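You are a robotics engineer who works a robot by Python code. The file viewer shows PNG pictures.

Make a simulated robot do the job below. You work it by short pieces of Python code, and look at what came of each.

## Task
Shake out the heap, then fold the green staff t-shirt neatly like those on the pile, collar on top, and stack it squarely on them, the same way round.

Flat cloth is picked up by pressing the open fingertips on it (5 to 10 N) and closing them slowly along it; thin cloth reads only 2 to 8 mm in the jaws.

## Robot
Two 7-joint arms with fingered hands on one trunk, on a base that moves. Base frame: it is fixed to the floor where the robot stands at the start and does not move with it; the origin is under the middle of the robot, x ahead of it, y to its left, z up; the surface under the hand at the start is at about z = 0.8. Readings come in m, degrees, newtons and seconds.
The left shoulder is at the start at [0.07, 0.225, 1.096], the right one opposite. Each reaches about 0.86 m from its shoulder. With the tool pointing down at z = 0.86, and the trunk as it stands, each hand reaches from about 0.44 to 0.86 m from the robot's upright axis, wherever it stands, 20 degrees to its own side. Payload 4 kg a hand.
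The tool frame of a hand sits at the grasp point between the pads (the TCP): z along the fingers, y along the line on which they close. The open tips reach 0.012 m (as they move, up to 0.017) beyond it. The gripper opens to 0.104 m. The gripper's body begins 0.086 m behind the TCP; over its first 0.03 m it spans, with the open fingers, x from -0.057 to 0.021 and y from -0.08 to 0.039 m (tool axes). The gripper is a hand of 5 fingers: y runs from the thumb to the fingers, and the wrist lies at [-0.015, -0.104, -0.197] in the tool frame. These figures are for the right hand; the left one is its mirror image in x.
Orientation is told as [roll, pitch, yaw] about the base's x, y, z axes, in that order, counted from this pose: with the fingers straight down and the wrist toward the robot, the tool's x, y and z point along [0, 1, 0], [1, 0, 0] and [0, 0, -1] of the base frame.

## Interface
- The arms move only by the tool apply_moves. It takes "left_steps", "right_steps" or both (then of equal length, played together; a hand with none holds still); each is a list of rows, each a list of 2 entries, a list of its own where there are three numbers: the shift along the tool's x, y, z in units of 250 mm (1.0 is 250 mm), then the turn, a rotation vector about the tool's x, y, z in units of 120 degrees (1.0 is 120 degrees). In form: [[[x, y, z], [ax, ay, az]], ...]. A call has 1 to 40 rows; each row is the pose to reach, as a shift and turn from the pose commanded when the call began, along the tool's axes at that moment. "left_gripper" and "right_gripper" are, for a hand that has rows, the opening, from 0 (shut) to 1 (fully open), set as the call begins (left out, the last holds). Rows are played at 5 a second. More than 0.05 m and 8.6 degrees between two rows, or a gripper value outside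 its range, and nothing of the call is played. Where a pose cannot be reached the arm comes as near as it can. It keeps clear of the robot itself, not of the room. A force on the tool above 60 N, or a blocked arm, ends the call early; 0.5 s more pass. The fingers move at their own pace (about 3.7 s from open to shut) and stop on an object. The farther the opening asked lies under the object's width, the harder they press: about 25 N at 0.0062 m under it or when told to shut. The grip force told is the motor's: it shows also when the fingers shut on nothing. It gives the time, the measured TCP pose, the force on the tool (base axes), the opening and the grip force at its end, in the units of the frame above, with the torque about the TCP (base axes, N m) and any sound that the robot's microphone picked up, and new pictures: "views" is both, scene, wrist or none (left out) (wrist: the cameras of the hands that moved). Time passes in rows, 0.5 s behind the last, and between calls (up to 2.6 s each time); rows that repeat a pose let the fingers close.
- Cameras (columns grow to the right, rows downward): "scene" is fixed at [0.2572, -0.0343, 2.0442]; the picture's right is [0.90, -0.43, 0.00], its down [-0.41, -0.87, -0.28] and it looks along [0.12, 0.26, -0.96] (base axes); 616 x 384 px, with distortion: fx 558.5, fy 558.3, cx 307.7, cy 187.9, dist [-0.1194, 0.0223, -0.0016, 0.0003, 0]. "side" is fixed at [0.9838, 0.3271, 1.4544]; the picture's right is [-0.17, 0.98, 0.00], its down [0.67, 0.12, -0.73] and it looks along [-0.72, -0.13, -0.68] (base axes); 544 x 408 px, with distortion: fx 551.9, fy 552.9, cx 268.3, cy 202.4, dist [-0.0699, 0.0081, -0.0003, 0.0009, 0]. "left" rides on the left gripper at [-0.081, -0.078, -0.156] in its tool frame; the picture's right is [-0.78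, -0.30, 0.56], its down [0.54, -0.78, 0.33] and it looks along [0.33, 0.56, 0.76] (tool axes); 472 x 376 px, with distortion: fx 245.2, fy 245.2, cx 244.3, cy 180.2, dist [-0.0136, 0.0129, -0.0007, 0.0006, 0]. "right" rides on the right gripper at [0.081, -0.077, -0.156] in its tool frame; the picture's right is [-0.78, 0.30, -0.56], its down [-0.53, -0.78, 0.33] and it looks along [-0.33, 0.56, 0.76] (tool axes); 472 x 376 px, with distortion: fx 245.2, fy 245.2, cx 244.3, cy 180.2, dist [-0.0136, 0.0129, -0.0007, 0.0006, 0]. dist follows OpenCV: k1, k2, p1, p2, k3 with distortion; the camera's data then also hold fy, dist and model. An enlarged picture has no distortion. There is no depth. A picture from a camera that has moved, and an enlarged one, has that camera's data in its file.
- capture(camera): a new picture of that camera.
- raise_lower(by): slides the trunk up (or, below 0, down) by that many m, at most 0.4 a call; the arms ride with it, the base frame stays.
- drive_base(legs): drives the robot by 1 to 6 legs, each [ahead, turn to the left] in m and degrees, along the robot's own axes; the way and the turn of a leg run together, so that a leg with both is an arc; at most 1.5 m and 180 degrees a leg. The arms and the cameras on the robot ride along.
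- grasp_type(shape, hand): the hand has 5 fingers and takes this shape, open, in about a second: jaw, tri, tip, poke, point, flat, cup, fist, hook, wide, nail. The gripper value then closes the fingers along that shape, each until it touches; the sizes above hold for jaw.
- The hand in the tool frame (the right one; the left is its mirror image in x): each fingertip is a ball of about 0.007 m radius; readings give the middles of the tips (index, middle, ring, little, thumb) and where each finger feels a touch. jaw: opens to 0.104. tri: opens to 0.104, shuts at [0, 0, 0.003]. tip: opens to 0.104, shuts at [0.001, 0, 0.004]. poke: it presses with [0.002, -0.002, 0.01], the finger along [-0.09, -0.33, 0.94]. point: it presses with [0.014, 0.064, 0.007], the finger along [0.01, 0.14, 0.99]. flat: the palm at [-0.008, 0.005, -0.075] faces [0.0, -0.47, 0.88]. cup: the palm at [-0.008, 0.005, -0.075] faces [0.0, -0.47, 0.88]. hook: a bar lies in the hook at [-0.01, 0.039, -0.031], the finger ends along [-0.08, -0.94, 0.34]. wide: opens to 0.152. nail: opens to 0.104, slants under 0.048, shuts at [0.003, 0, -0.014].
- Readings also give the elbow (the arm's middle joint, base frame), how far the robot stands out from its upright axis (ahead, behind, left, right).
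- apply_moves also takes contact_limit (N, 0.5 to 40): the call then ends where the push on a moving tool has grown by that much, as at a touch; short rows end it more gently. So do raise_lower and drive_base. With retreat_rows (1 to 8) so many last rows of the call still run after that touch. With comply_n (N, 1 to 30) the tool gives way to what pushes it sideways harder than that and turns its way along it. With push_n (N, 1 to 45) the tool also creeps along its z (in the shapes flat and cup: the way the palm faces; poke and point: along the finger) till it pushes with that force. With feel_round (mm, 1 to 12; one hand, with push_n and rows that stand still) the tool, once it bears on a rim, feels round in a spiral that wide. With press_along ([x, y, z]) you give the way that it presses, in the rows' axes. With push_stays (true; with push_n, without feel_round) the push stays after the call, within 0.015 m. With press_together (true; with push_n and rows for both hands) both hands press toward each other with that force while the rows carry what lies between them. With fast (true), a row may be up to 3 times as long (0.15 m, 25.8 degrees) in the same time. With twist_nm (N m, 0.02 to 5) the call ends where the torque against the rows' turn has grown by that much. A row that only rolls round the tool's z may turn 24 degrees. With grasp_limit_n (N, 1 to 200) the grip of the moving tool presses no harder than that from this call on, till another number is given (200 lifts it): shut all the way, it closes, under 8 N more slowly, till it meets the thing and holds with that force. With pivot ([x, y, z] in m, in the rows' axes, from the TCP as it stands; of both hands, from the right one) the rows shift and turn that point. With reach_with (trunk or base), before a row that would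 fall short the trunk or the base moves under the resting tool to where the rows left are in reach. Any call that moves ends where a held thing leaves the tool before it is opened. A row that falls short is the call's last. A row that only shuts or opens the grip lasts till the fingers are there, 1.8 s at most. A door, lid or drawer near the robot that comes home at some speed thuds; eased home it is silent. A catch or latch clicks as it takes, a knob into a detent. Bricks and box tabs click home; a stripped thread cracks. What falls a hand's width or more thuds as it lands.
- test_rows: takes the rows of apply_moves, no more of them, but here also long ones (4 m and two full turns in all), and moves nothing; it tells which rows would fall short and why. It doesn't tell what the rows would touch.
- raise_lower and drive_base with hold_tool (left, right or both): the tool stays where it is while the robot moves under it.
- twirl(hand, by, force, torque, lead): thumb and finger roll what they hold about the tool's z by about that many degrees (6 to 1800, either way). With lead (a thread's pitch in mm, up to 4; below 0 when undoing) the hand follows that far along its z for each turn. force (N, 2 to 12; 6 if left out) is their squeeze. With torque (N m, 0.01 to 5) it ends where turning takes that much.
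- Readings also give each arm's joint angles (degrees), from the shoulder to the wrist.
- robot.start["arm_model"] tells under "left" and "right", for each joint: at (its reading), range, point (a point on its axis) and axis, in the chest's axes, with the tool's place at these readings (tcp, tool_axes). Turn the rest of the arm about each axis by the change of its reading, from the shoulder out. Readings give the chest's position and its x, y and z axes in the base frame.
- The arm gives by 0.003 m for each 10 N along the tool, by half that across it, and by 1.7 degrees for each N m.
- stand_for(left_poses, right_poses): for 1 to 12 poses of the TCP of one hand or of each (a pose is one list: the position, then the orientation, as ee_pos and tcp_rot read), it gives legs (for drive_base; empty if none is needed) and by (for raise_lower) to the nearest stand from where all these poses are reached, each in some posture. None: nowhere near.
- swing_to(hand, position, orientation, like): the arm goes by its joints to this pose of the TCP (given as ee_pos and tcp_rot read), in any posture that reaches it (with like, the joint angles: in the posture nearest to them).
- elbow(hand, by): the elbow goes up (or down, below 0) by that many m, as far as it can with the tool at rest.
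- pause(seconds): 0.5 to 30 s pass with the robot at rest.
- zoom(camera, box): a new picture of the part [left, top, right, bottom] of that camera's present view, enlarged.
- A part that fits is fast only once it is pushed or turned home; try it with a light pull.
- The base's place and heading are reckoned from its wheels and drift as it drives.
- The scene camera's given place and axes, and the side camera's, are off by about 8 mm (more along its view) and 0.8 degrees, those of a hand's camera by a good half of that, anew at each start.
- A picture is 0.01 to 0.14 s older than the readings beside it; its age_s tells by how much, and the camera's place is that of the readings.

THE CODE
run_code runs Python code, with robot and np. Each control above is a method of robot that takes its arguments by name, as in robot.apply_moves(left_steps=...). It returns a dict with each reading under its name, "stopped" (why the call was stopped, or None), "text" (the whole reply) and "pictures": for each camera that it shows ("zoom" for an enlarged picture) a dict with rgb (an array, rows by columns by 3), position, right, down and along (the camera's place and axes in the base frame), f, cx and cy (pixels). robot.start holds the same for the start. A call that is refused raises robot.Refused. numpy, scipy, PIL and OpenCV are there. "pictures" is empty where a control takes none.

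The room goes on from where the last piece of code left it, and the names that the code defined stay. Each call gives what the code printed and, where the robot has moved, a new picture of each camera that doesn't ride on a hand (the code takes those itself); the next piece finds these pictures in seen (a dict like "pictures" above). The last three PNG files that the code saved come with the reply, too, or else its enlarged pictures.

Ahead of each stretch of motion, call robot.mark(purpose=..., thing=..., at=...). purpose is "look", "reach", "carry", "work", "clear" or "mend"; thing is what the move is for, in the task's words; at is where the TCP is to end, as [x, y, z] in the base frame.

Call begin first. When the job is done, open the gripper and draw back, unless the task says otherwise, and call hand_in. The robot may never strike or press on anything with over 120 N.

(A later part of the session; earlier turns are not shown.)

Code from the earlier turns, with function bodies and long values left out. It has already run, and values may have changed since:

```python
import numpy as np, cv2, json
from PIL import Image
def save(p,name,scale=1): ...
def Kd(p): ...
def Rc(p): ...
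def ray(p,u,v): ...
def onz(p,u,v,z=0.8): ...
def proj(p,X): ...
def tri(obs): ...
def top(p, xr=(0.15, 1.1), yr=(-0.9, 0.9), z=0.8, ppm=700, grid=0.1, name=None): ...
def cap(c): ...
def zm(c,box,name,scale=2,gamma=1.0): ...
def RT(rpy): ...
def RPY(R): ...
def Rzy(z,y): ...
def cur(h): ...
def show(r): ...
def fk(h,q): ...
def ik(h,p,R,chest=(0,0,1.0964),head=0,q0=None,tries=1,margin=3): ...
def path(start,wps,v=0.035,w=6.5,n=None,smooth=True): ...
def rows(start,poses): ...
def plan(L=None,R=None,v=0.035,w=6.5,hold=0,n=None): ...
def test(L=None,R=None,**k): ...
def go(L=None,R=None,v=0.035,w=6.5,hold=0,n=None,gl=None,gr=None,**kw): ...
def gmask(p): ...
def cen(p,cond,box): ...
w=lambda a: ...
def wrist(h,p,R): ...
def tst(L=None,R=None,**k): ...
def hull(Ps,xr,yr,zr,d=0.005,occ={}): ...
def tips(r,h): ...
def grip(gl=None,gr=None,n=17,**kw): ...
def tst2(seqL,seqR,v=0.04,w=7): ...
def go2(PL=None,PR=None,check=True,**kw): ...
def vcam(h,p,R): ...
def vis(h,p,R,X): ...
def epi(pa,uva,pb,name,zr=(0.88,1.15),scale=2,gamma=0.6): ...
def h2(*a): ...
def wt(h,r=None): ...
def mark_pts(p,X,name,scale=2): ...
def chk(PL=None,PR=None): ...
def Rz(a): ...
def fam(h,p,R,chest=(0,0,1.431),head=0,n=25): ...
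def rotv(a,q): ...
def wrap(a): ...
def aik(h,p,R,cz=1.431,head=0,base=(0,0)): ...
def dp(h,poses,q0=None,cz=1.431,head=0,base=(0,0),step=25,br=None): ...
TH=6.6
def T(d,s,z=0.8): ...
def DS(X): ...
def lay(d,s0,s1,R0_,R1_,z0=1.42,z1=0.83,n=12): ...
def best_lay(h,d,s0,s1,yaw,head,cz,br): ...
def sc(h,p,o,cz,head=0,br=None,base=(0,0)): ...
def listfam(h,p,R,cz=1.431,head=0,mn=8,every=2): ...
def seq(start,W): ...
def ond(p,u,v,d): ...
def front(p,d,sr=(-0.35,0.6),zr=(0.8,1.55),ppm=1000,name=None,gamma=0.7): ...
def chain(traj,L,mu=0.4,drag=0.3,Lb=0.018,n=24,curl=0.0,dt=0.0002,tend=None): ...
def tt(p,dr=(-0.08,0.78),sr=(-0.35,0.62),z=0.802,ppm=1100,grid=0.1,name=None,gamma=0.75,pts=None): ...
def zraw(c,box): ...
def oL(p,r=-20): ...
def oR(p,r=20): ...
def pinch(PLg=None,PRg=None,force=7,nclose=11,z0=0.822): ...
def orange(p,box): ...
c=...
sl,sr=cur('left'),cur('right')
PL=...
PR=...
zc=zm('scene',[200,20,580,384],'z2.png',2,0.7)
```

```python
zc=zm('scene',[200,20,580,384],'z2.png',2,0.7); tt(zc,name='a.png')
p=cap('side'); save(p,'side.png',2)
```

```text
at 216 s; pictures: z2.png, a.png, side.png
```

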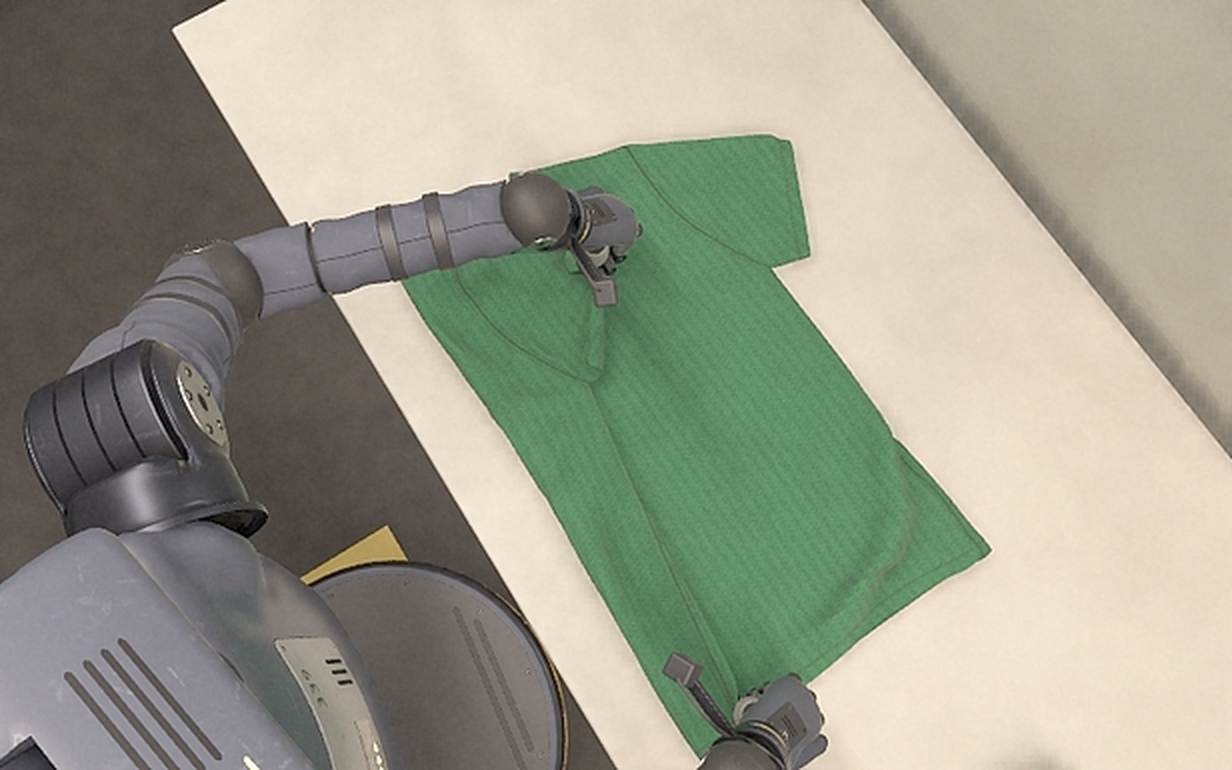

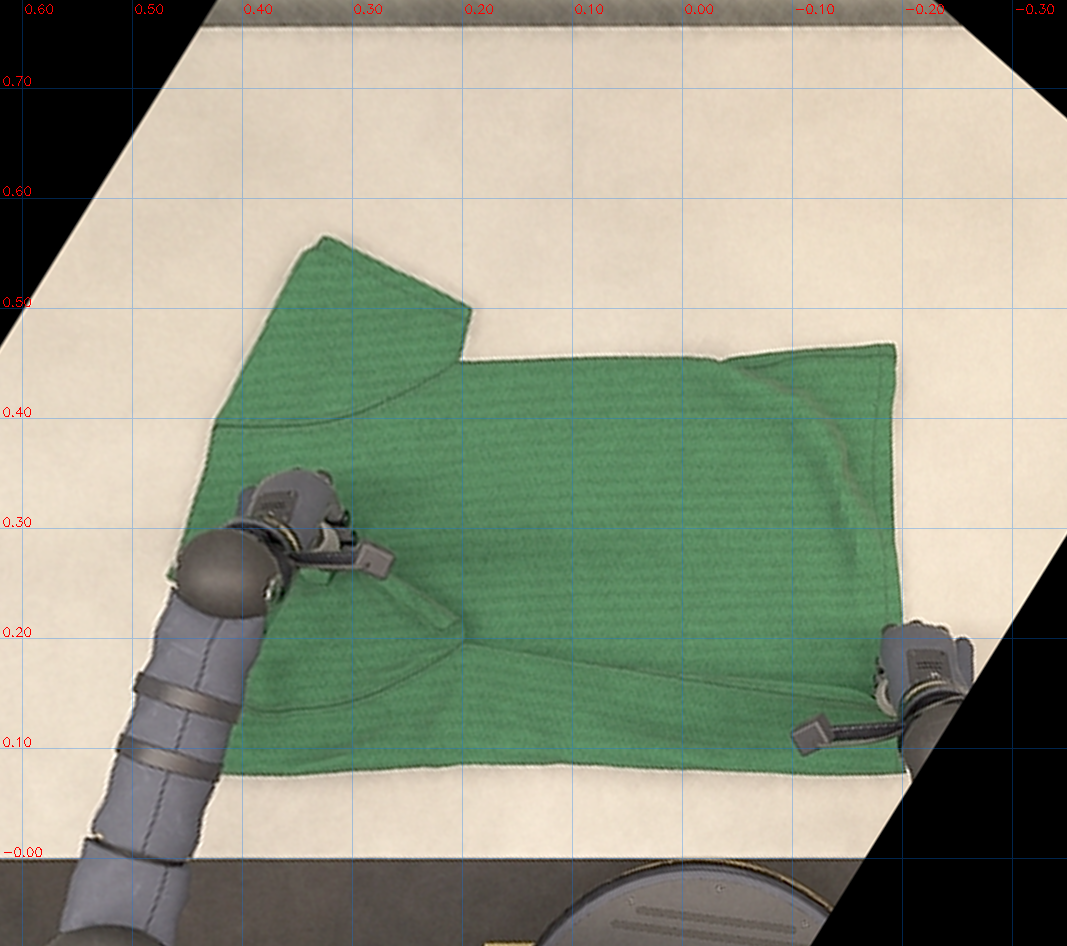

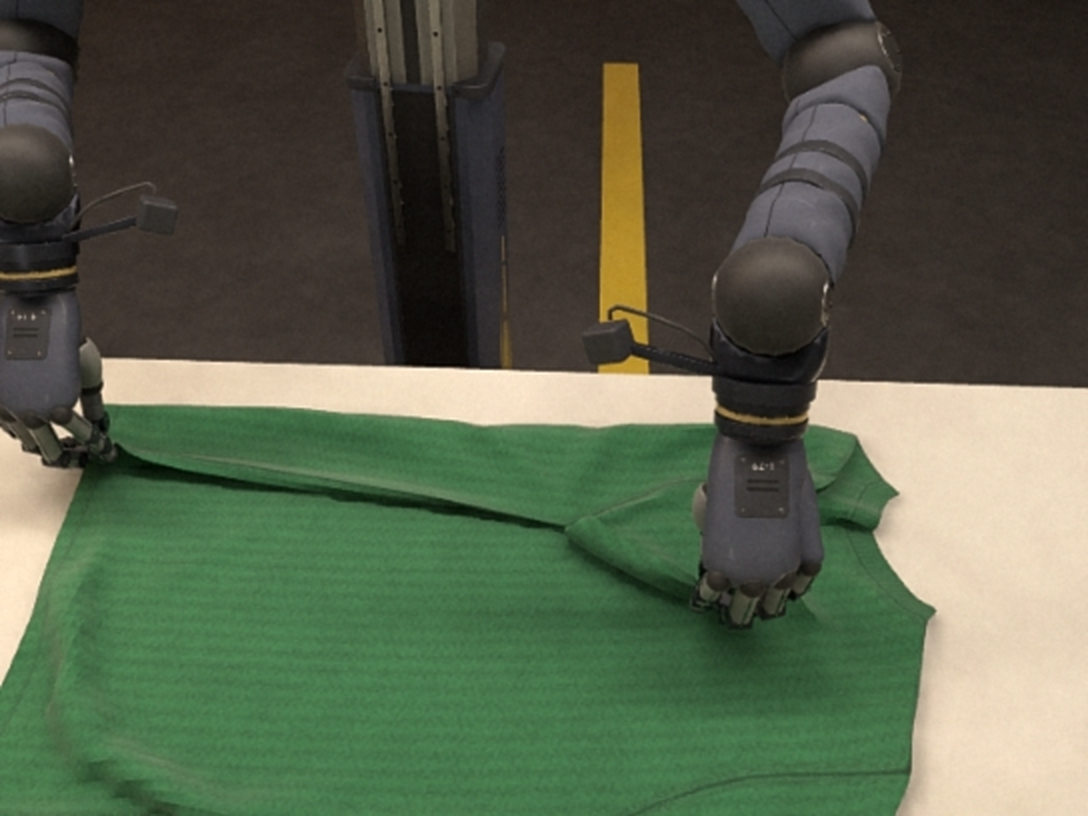

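```python
save(cap('left'),'l.png',2); save(cap('right'),'r.png',2)
zs=zm('side',[260,190,500,340],'z3.png',2,0.7)
```

```text
at 216 s; pictures: l.png, r.png, z3.png
```

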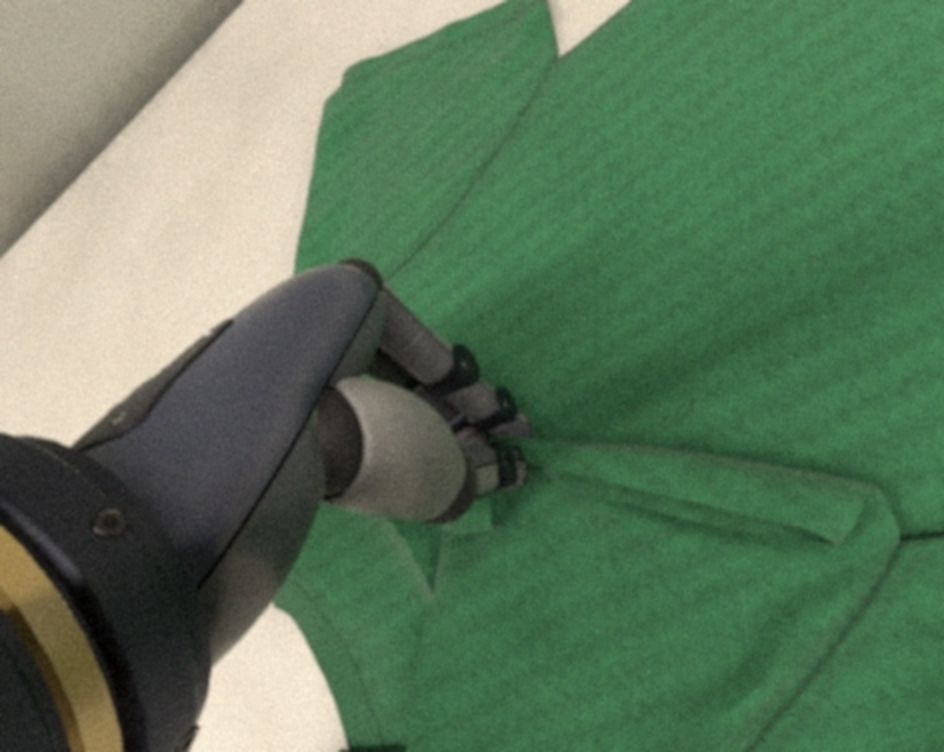

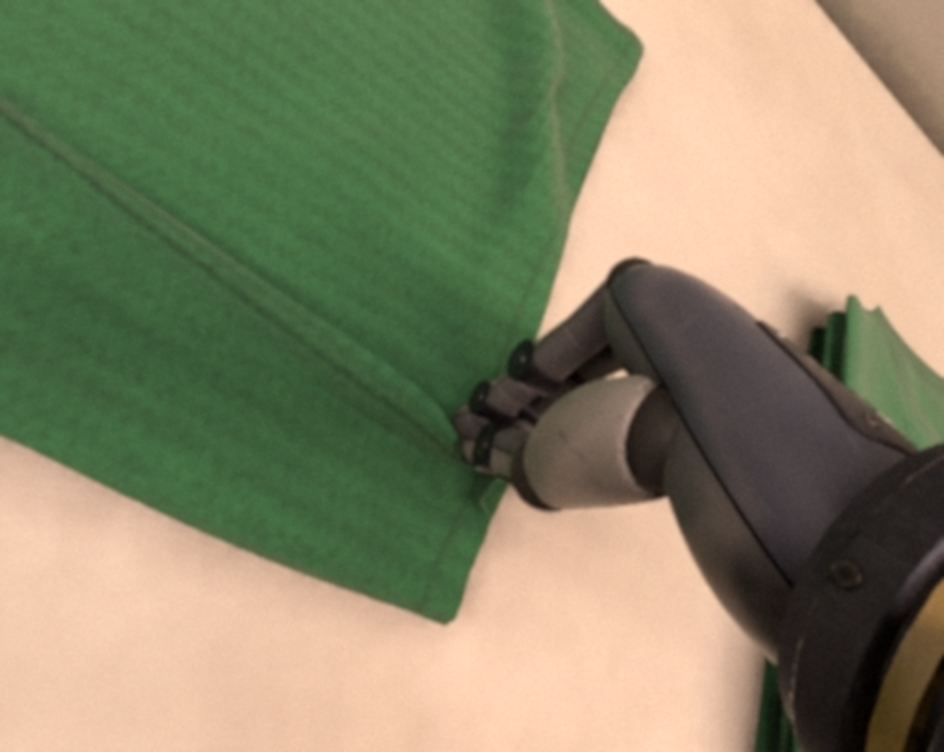

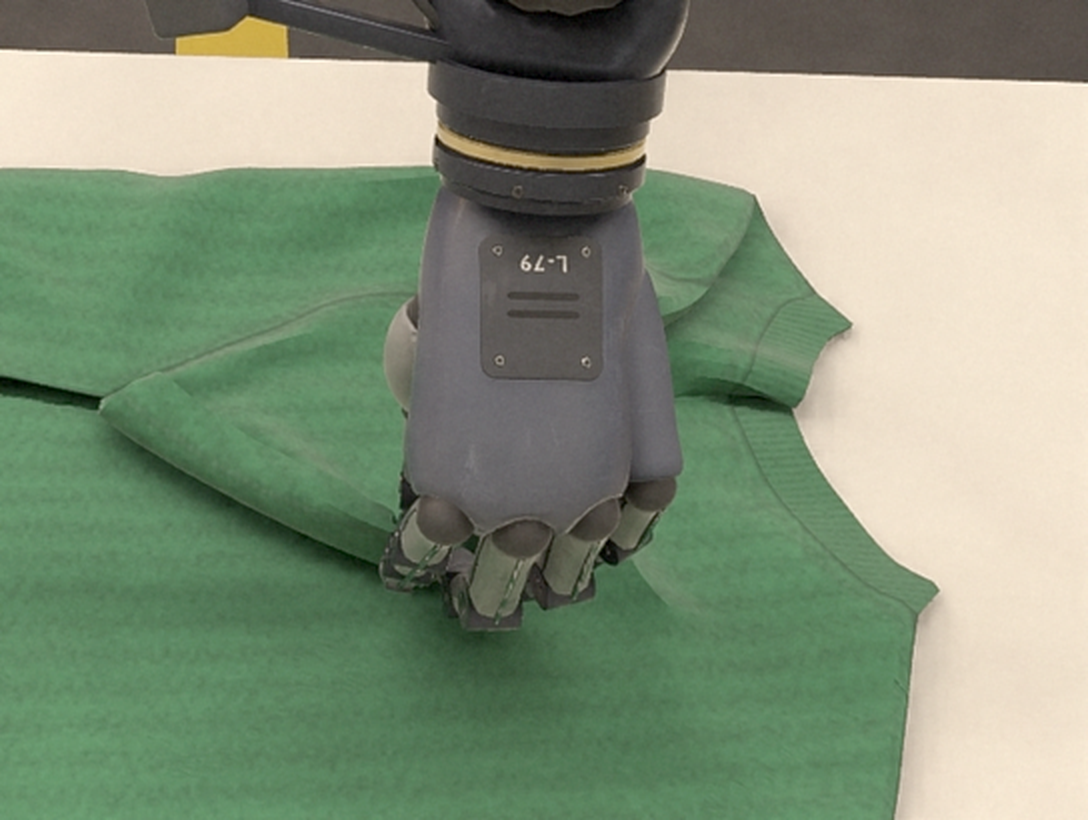

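```python
def o(p,yaw=6.6,roll=0): return RT([roll,p,yaw])
for cz in [1.311,1.25,1.2,1.15,1.1,1.05]:
    print(cz,'L',[sc('left',T(d,s,z),o(p,y),cz,br=-1) for d,s,z,p,y in [(0.545,0.30,0.813,0.7,6.6),(0.545,0.30,0.813,0.7,-15),(0.545,0.30,0.87,0.7,-15),(0.45,0.3,0.95,0,0),(0.335,0.3,0.98,0,6.6),(0.2,0.3,0.93,0,6.6),(0.125,0.30,0.83,0,6.6),(0.125,0.30,0.83,15,6.6),(0.125,0.30,0.9,10,6.6)]],
          'R',[sc('right',T(d,s,z),o(p,y),cz,br=-1) for d,s,z,p,y in [(0.458,-0.17,0.813,0.7,6.6),(0.458,-0.17,0.87,0.7,6.6),(0.335,-0.17,0.92,0,6.6),(0.23,-0.18,0.83,0,6.6),(0.23,-0.18,0.83,15,6.6),(0.23,-0.18,0.9,10,6.6)]])
print(RT([0,10,0]))
```

```text
1.311 L [-99, -99, -99, 58, 60, 29, 35, 41, 23] R [-99, 13, 38, 45, 41, 46]
1.25 L [-99, -99, -99, 60, 56, 20, 21, 28, 13] R [13, 19, 40, 48, 44, 46]
1.2 L [-99, -99, -99, 60, 53, 15, 11, 19, 6] R [18, 22, 41, 46, 46, 45]
1.15 L [33, -99, -99, 57, 49, 13, 2, 13, 3] R [22, 24, 42, 40, 46, 42]
1.1 L [39, -99, 23, 54, 45, 13, -3, 9, 2] R [23, 25, 42, 35, 42, 43]
1.05 L [41, 21, 24, 51, 40, 16, -6, 7, 4] R [24, 25, 41, 33, 43, 40]
[[ 0.          0.98480775 -0.17364818]
 [ 1.          0.          0.        ]
 [ 0.         -0.17364818 -0.98480775]]
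at 216 s; pictures: none, as the robot has not moved
```

```python
robot.mark(purpose='clear',thing='green staff t-shirt (near side folded in)',at=T(0.38,0.30,0.89).tolist())
L0=cur('left');R0=cur('right')
PL=[L0]*5+path(L0,[(T(0.274,0.30,0.862),o(8,9)),(T(0.31,0.30,0.89),o(5,8)),(T(0.38,0.30,0.895),o(1))],n=9)
PR=[R0]*5+path(R0,[(T(0.152,-0.187,0.862),o(8)),(T(0.20,-0.183,0.89),o(5)),(T(0.31,-0.178,0.895),o(1))],n=9)
r=go2(PL,PR,gl=0.42,gr=0.42)
zc=zm('scene',[200,20,580,384],'z2.png',2,0.7); tt(zc,name='a.png')
save(cap('side'),'side.png',2); save(cap('left'),'l.png',2)
```

```text
Traceback (most recent call last):
  File "code90", line 4, in <module>
    PL=[L0]*5+path(L0,[(T(0.274,0.30,0.862),o(8,9)),(T(0.31,0.30,0.89),o(5,8)),(T(0.38,0.30,0.895),o(1))],n=9)
                                            ~^^^^^
  File "code89", line 2, in o
    def o(p,yaw=6.6,roll=0): return RT([roll,p,yaw])
                                    ~~^^^^^^^^^^^^^^
  File "code5", line 5, in RT
    def RT(rpy): return Rot.from_euler('xyz',rpy,degrees=True).as_matrix()@R0
                        ~~~~~~~~~~~~~~~~~~~~~~~~~~~~~~~~~~~~~~~~~~~~~~~~~~^~~
ValueError: setting an array element with a sequence. The requested array has an inhomogeneous shape after 2 dimensions. The detected shape was (2, 3) + inhomogeneous part.
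at 216 s; pictures: none, as the robot has not moved
```

```python
R0=np.array([[0,1,0],[1,0,0],[0,0,-1.]])
print(RT([0,10,0]).round(3))
robot.mark(purpose='clear',thing='green staff t-shirt (near side folded in)',at=T(0.38,0.30,0.895).tolist())
cL=cur('left');cR=cur('right')
PL=[cL]*5+path(cL,[(T(0.274,0.30,0.862),o(8,9)),(T(0.31,0.30,0.89),o(5,8)),(T(0.38,0.30,0.895),o(1))],n=9)
PR=[cR]*5+path(cR,[(T(0.152,-0.187,0.862),o(8)),(T(0.20,-0.183,0.89),o(5)),(T(0.31,-0.178,0.895),o(1))],n=9)
r=go2(PL,PR,gl=0.42,gr=0.42)
zc=zm('scene',[200,20,580,384],'z2.png',2,0.7); tt(zc,name='a.png')
save(cap('side'),'side.png',2); save(cap('left'),'l.png',2)
```

```text
[[ 0.     0.985 -0.174]
 [ 1.     0.     0.   ]
 [ 0.    -0.174 -0.985]]
t 220.6 stopped: None
  left [0.6029, 0.3722, 0.896] [-0.2, 0.9, 6.9] F [0.7, -0.5, 1.4] open 0.0432 grip 0.1 q [22.6, 34.6, -14.9, 83.2, 28.0, -63.4, 16.9]
  right [0.5891, -0.1114, 0.8946] [0.1, 1.2, 6.3] F [-0.8, -0.2, -0.5] open 0.0442 grip 0.0 q [26.0, 12.6, -30.7, 89.6, 9.3, -73.0, 25.0]
  base [-0.0001, -0.0002, -0.1] chest [-0.0007, 0.0001, 1.3116]
at 221 s; pictures: scene, side, a.png, side.png, l.png
```

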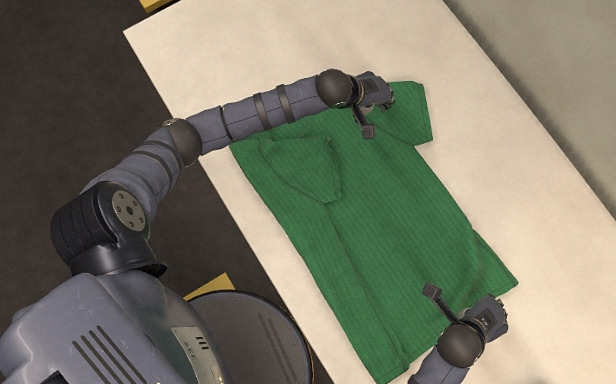

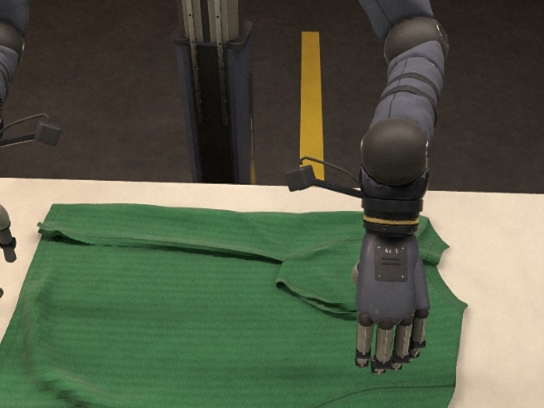

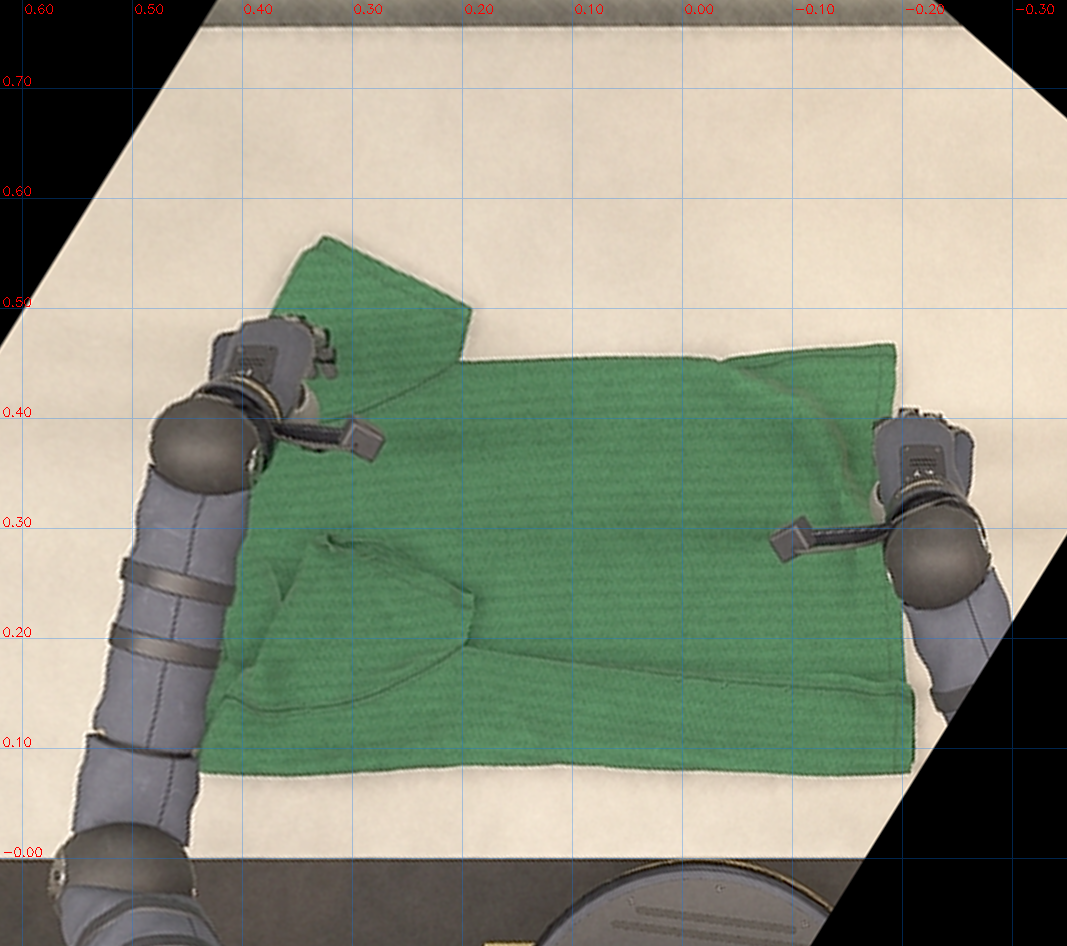

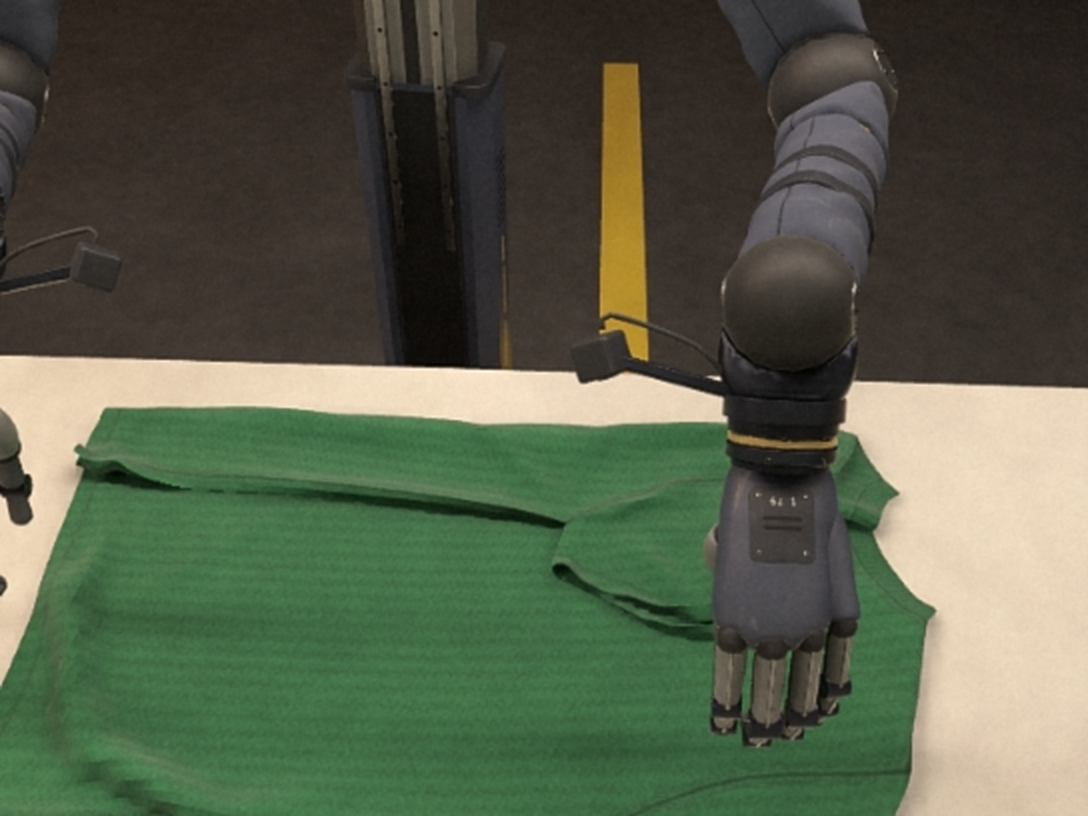

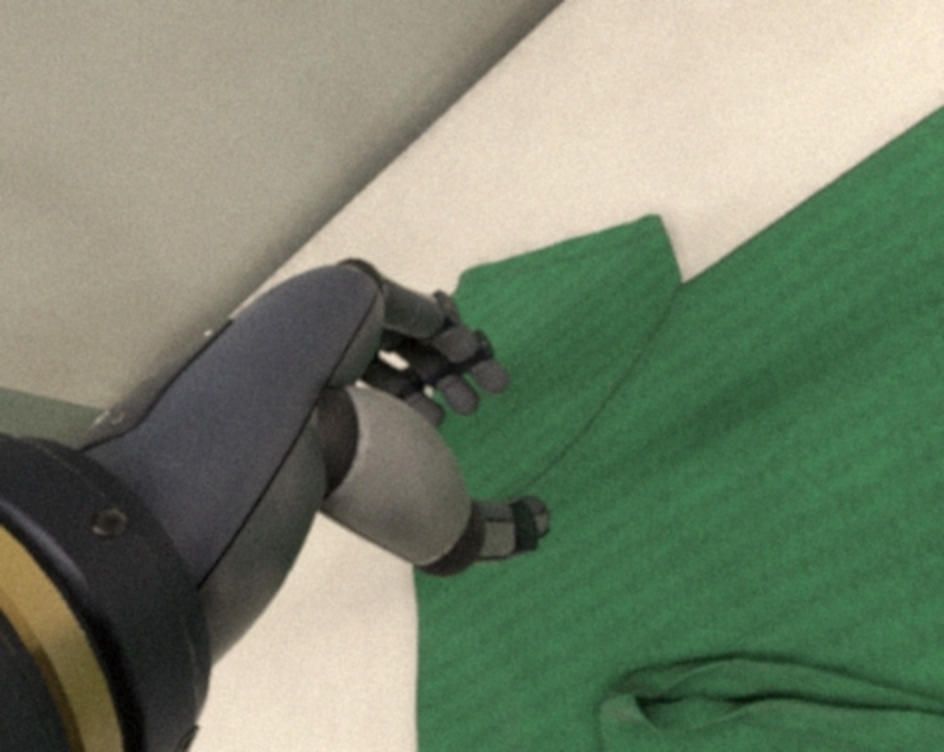

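```python
gLp=T(0.543,0.298,0.822); gRp=T(0.457,-0.172,0.822)
robot.mark(purpose='reach',thing='far cuff and far hem corner of the green t-shirt',at=gLp.tolist())
r=robot.raise_lower(by=-0.155,hold_tool='both'); show(r)
PL=path(cur('left'),[(T(0.49,0.298,0.885),o(0.7)),(T(0.543,0.298,0.845),o(0.7))],n=7)
PR=path(cur('right'),[(T(0.41,-0.173,0.885),o(0.7)),(T(0.457,-0.172,0.845),o(0.7))],n=7)
r=go2(PL,PR)
zc=zm('scene',[200,20,580,384],'z2.png',2,0.7); tt(zc,name='a.png')
save(cap('right'),'r.png',2); save(cap('left'),'l.png',2)
for h in ['left','right']: print(h,DS(wt(h)).round(3).tolist())
```

```text
t 223.5 stopped: None
  left [0.6037, 0.3726, 0.8963] [-0.2, 0.8, 6.9] F [0.7, -1.2, 1.3] open 0.0432 grip 0.0 q [33.8, 39.6, -12.3, 95.3, 34.3, -85.1, 19.0]
  right [0.5899, -0.111, 0.8951] [0.2, 1.2, 6.3] F [-0.3, 0.2, -1.2] open 0.0442 grip 0.1 q [38.2, 11.7, -27.0, 101.7, 15.1, -96.6, 24.2]
  base [-0.0001, -0.0002, -0.1] chest [-0.0, 0.0001, 1.1584]
t 225.4 stopped: None
  left [0.7661, 0.3886, 0.8443] [0.1, 0.7, 6.3] F [0.3, 0.8, -0.6] open 0.0432 grip 0.0 q [64.4, 21.6, -21.5, 31.4, 29.7, -57.5, -1.8]
  right [0.7341, -0.0881, 0.8444] [-0.1, 0.9, 6.7] F [0.4, 0.4, -0.1] open 0.0442 grip 0.1 q [56.8, 4.2, -34.8, 54.6, 19.6, -68.8, 19.8]
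  base [-0.0001, -0.0002, -0.1] chest [-0.0004, 0.0002, 1.1566]
left [[0.572, 0.292, 0.841], [0.572, 0.309, 0.84], [0.573, 0.324, 0.844], [0.574, 0.341, 0.856], [0.513, 0.298, 0.842]]
right [[0.486, -0.166, 0.84], [0.486, -0.183, 0.84], [0.486, -0.199, 0.844], [0.489, -0.215, 0.856], [0.426, -0.171, 0.842]]
at 225 s; pictures: scene, side, a.png, r.png, l.png
```

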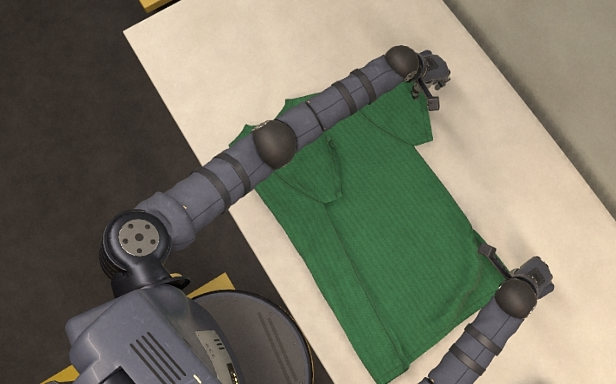

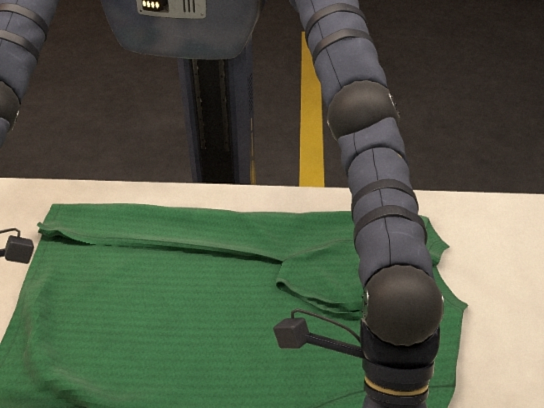

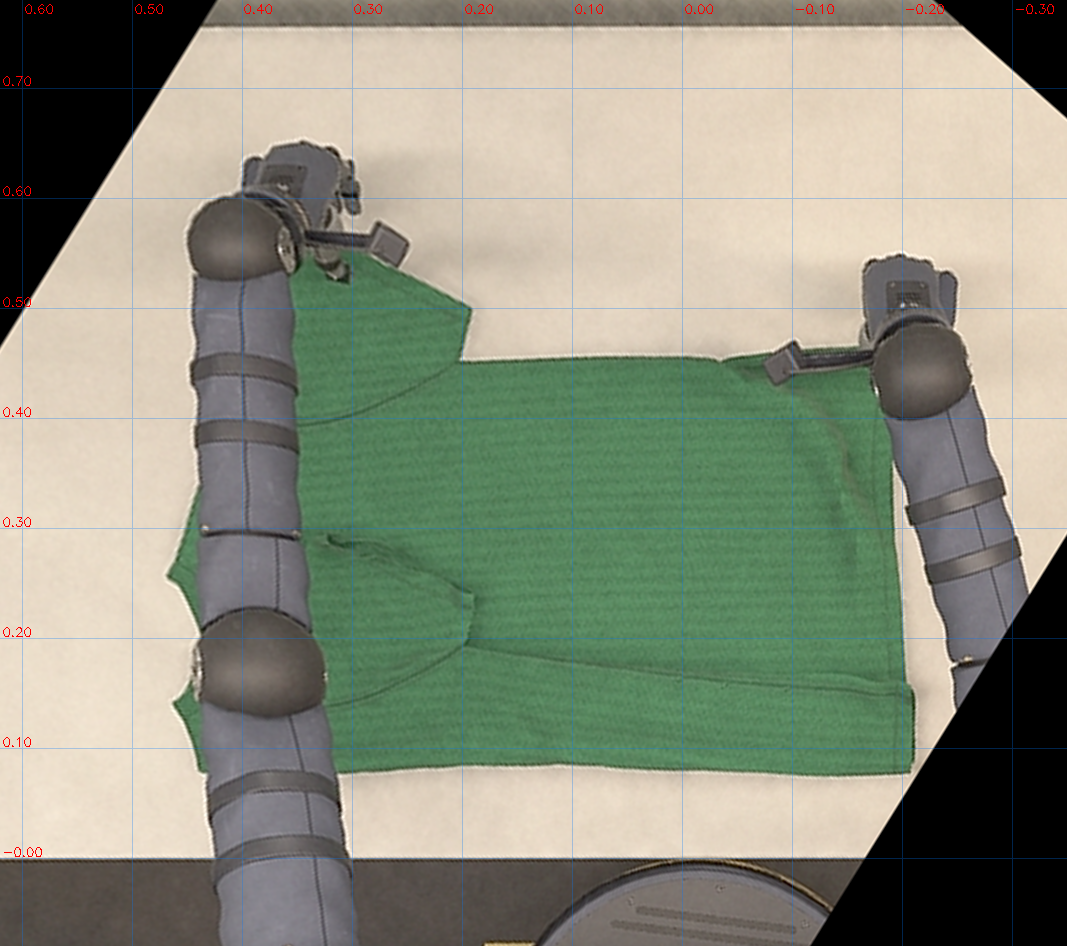

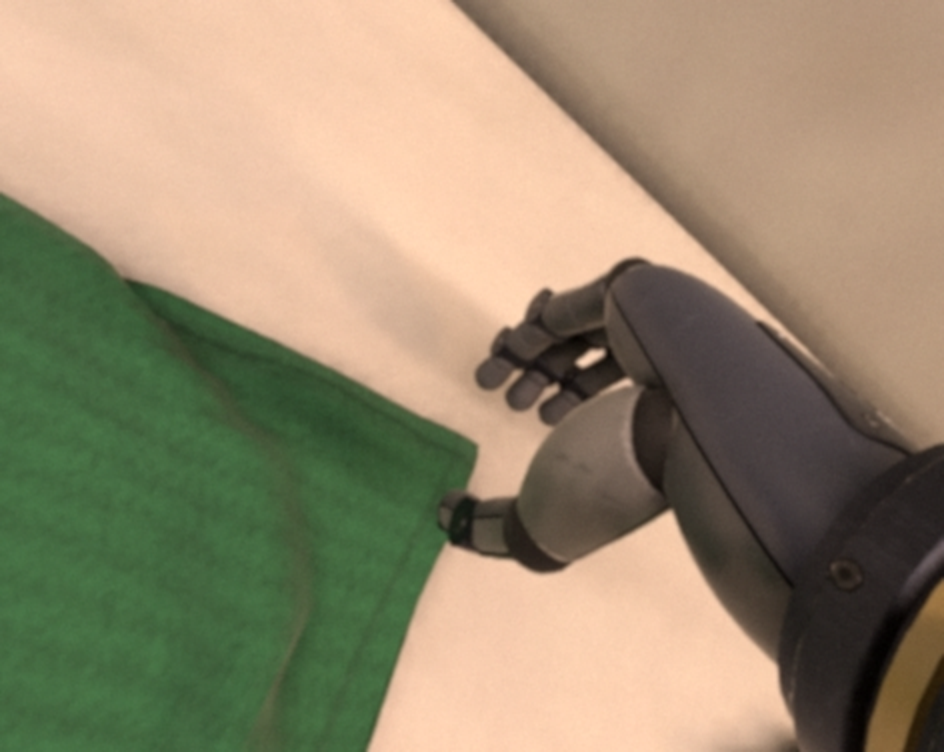

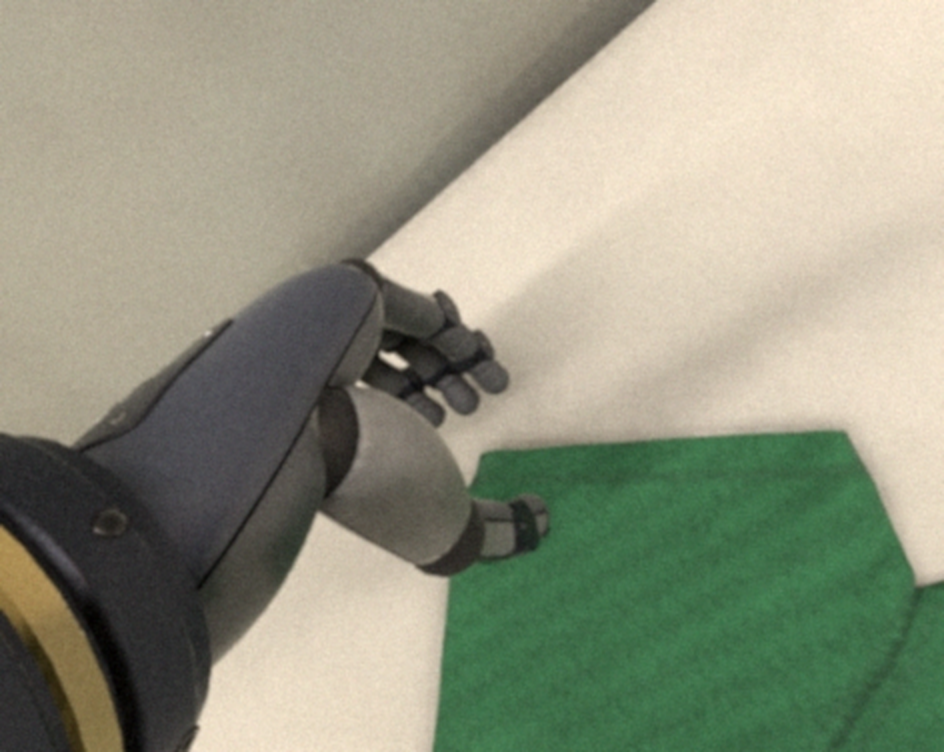

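```python
pr=cap('right'); pl=cap('left')
print('R hem corner',DS(onz(pr,*h2(476,443),0.803)).round(4),'notch',DS(onz(pr,*h2(124,278),0.803)).round(4))
print('L cuff',DS(onz(pl,*h2(483,453),0.803)).round(4),DS(onz(pl,*h2(847,432),0.803)).round(4),DS(onz(pl,*h2(915,586),0.803)).round(4))
CAL={'pr':pr,'pl':pl}
print(chk([(T(0.543,0.298,0.808),o(0.7))],[(T(0.457,-0.172,0.808),o(0.7))]))
print(sc('left',T(0.543,0.298,0.812),o(0.7),1.1566,br=-1))
```

```text
R hem corner [ 0.4762 -0.1858  0.803 ] notch [ 0.4589 -0.0315  0.803 ]
L cuff [0.5657 0.3238 0.803 ] [0.502  0.1915 0.803 ] [0.457  0.2037 0.803 ]
every row is in reach
34
at 225 s; pictures: scene, side
```

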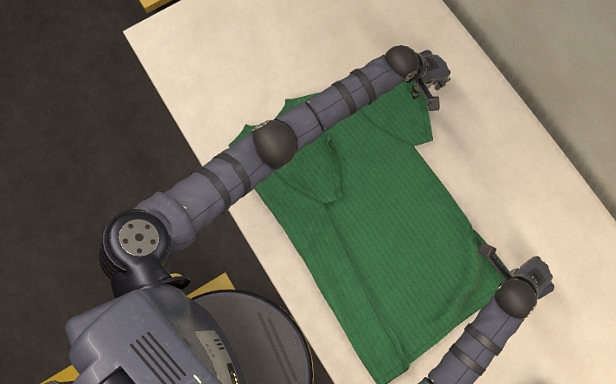

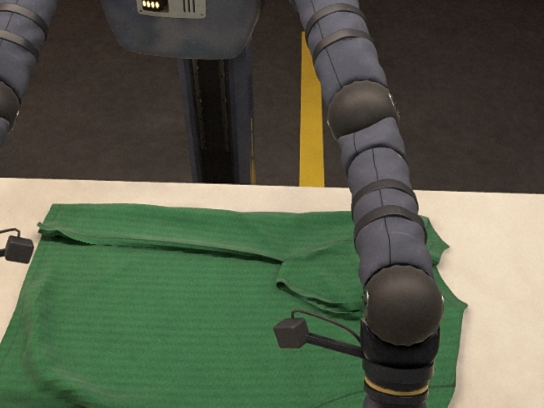

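```python
for h,p in (('right',pr),('left',pl)):
    W=wt(h); uv=proj(p,W); print(h,uv.round(1).tolist())
    a=(np.asarray(p['rgb'])/255.)**0.7*255
    im=np.array(Image.fromarray(a.astype(np.uint8)).crop((180,130,320,300)).resize((140*6,170*6),Image.BICUBIC))
    for (u,v),X in zip(uv,W):
        rad=0.007*p['f']/np.dot(X-p['position'],p['along'])
        cv2.circle(im,(int((u+.5-180)*6),int((v+.5-130)*6)),int(rad*6),(255,0,255),1)
    Image.fromarray(im).save(h+'_tips.png')
```

```text
right [[246.1, 191.4], [261.8, 202.2], [278.0, 209.6], [301.5, 212.3], [228.2, 262.7]]
left [[243.0, 193.8], [228.8, 203.9], [212.0, 211.3], [188.0, 216.0], [260.9, 264.6]]
at 225 s; pictures: right_tips.png, left_tips.png
```

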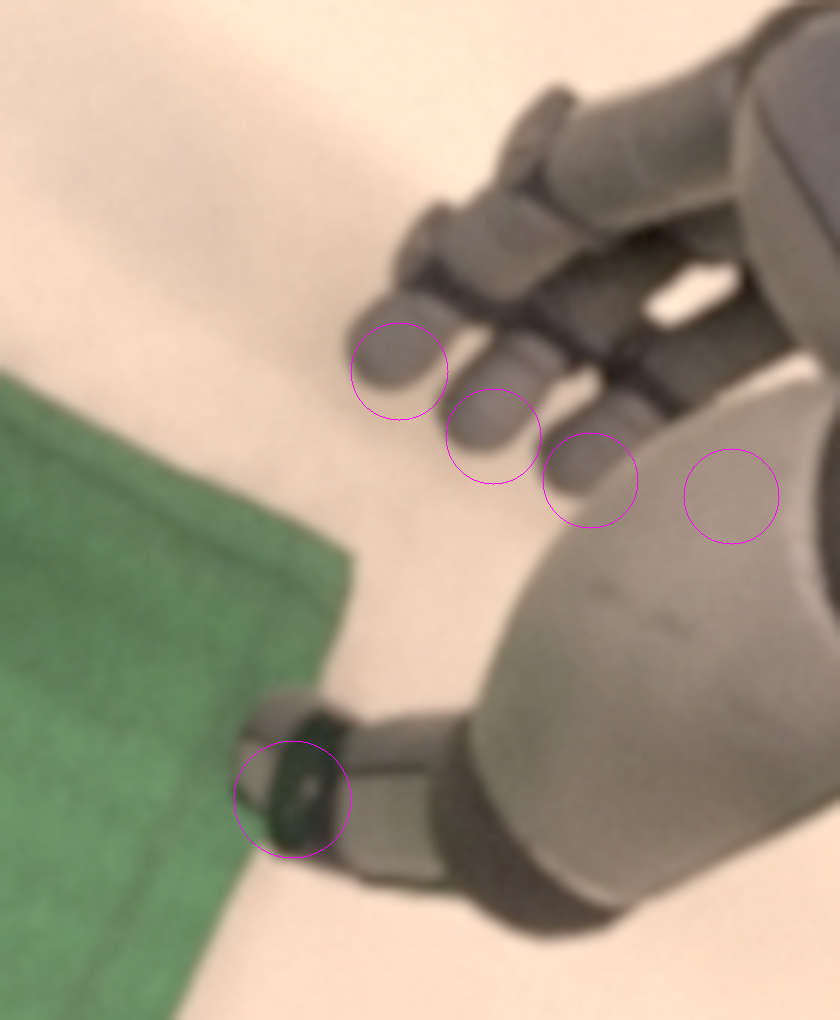

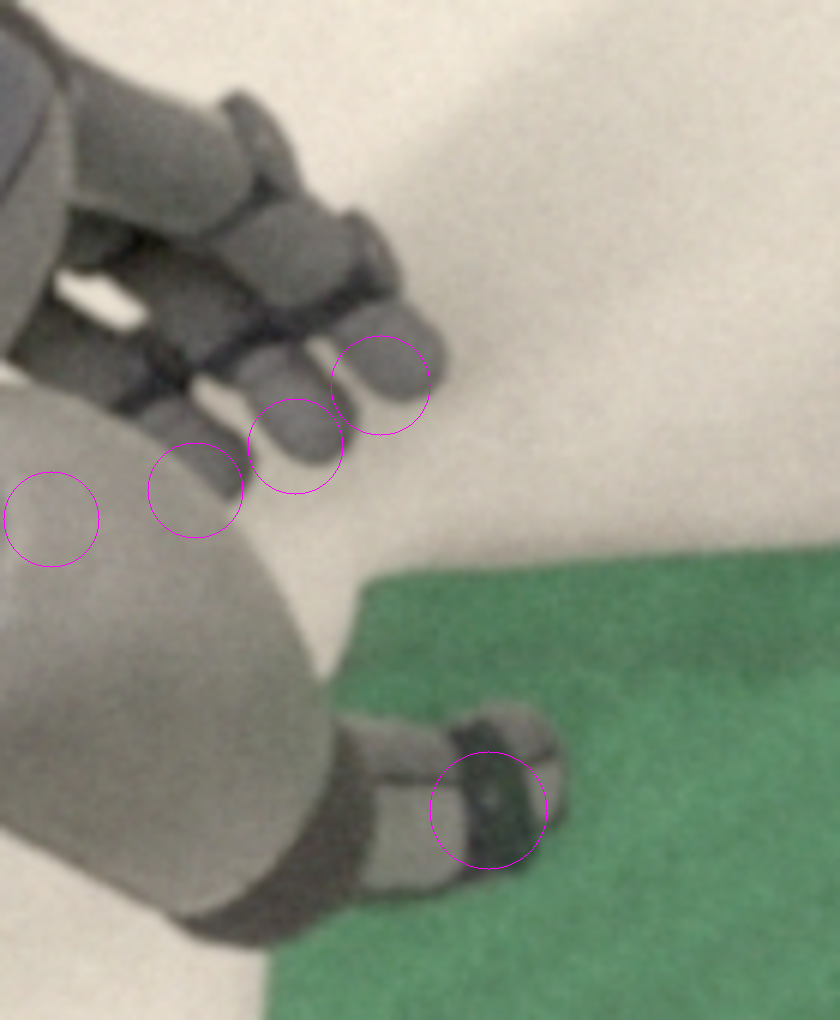

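```python
r=pinch(PLg=(T(0.542,0.298,0.822),o(0.7)),PRg=(T(0.461,-0.168,0.822),o(0.7)))
save(cap('right'),'r.png',2); save(cap('left'),'l.png',2)
zc=zm('scene',[200,20,580,384],'z2.png',2,0.7); tt(zc,name='a.png')
```

```text
t 226.3 stopped: None
  left [0.7659, 0.3883, 0.8219] [0.1, 0.7, 6.8] F [0.6, 0.8, 0.0] open 0.0432 grip 0.1 q [63.8, 20.8, -21.4, 28.5, 29.4, -54.1, -2.1]
  right [0.7391, -0.0842, 0.8216] [-0.1, 0.9, 6.7] F [-1.7, 1.2, 0.2] open 0.0442 grip 0.1 q [56.6, 2.7, -35.1, 50.0, 19.0, -64.8, 19.5]
  base [-0.0001, -0.0002, -0.1] chest [0.0002, -0.0, 1.1566]
t 228.0 stopped: None
  left [0.7656, 0.3879, 0.8128] [0.1, 0.6, 6.9] F [-0.3, -1.9, 7.1] open 0.0444 grip 0.1 q [64.4, 19.9, -21.3, 24.9, 29.6, -51.7, -3.2]
  right [0.7387, -0.0841, 0.8129] [0.0, 0.6, 6.7] F [-0.2, 1.3, 7.2] open 0.0437 grip 0.1 q [56.2, 2.4, -35.2, 48.6, 18.7, -63.0, 19.3]
  base [-0.0001, -0.0002, -0.1] chest [-0.0018, -0.0003, 1.1567]
left [[0.571, 0.292, 0.809], [0.571, 0.308, 0.808], [0.572, 0.324, 0.813], [0.573, 0.341, 0.825], [0.512, 0.297, 0.811]]
right [[0.49, -0.164, 0.809], [0.491, -0.18, 0.809], [0.491, -0.195, 0.813], [0.494, -0.211, 0.825], [0.431, -0.168, 0.81]]
t 232.6 stopped: None
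  left [0.765, 0.3875, 0.8128] [0.0, 0.3, 6.9] F [0.0, -0.8, 6.1] open 0.0 grip 25.0 q [64.1, 20.0, -21.2, 25.4, 29.6, -51.6, -3.2]
  right [0.7386, -0.0837, 0.8134] [0.0, 0.4, 6.7] F [-2.1, 1.6, 7.9] open 0.0 grip 25.2 q [56.2, 2.4, -35.1, 48.6, 18.7, -62.8, 19.3]
  base [-0.0001, -0.0002, -0.1] chest [-0.0026, -0.0006, 1.1566]
left [[-0.0053, 0.0029, 0.004], [0.0105, 0.0032, 0.0041], [0.027, 0.0007, -0.0002], [0.0419, 0.0025, -0.012], [0.0016, -0.0079, 0.0034]] []
right [[0.0064, 0.002, 0.0041], [-0.0117, 0.0012, 0.004], [-0.0271, -0.0007, 0.001], [-0.0423, 0.0015, -0.012], [-0.0005, -0.0123, 0.0029]] []
at 233 s; pictures: scene, side, l.png, z2.png, a.png
```

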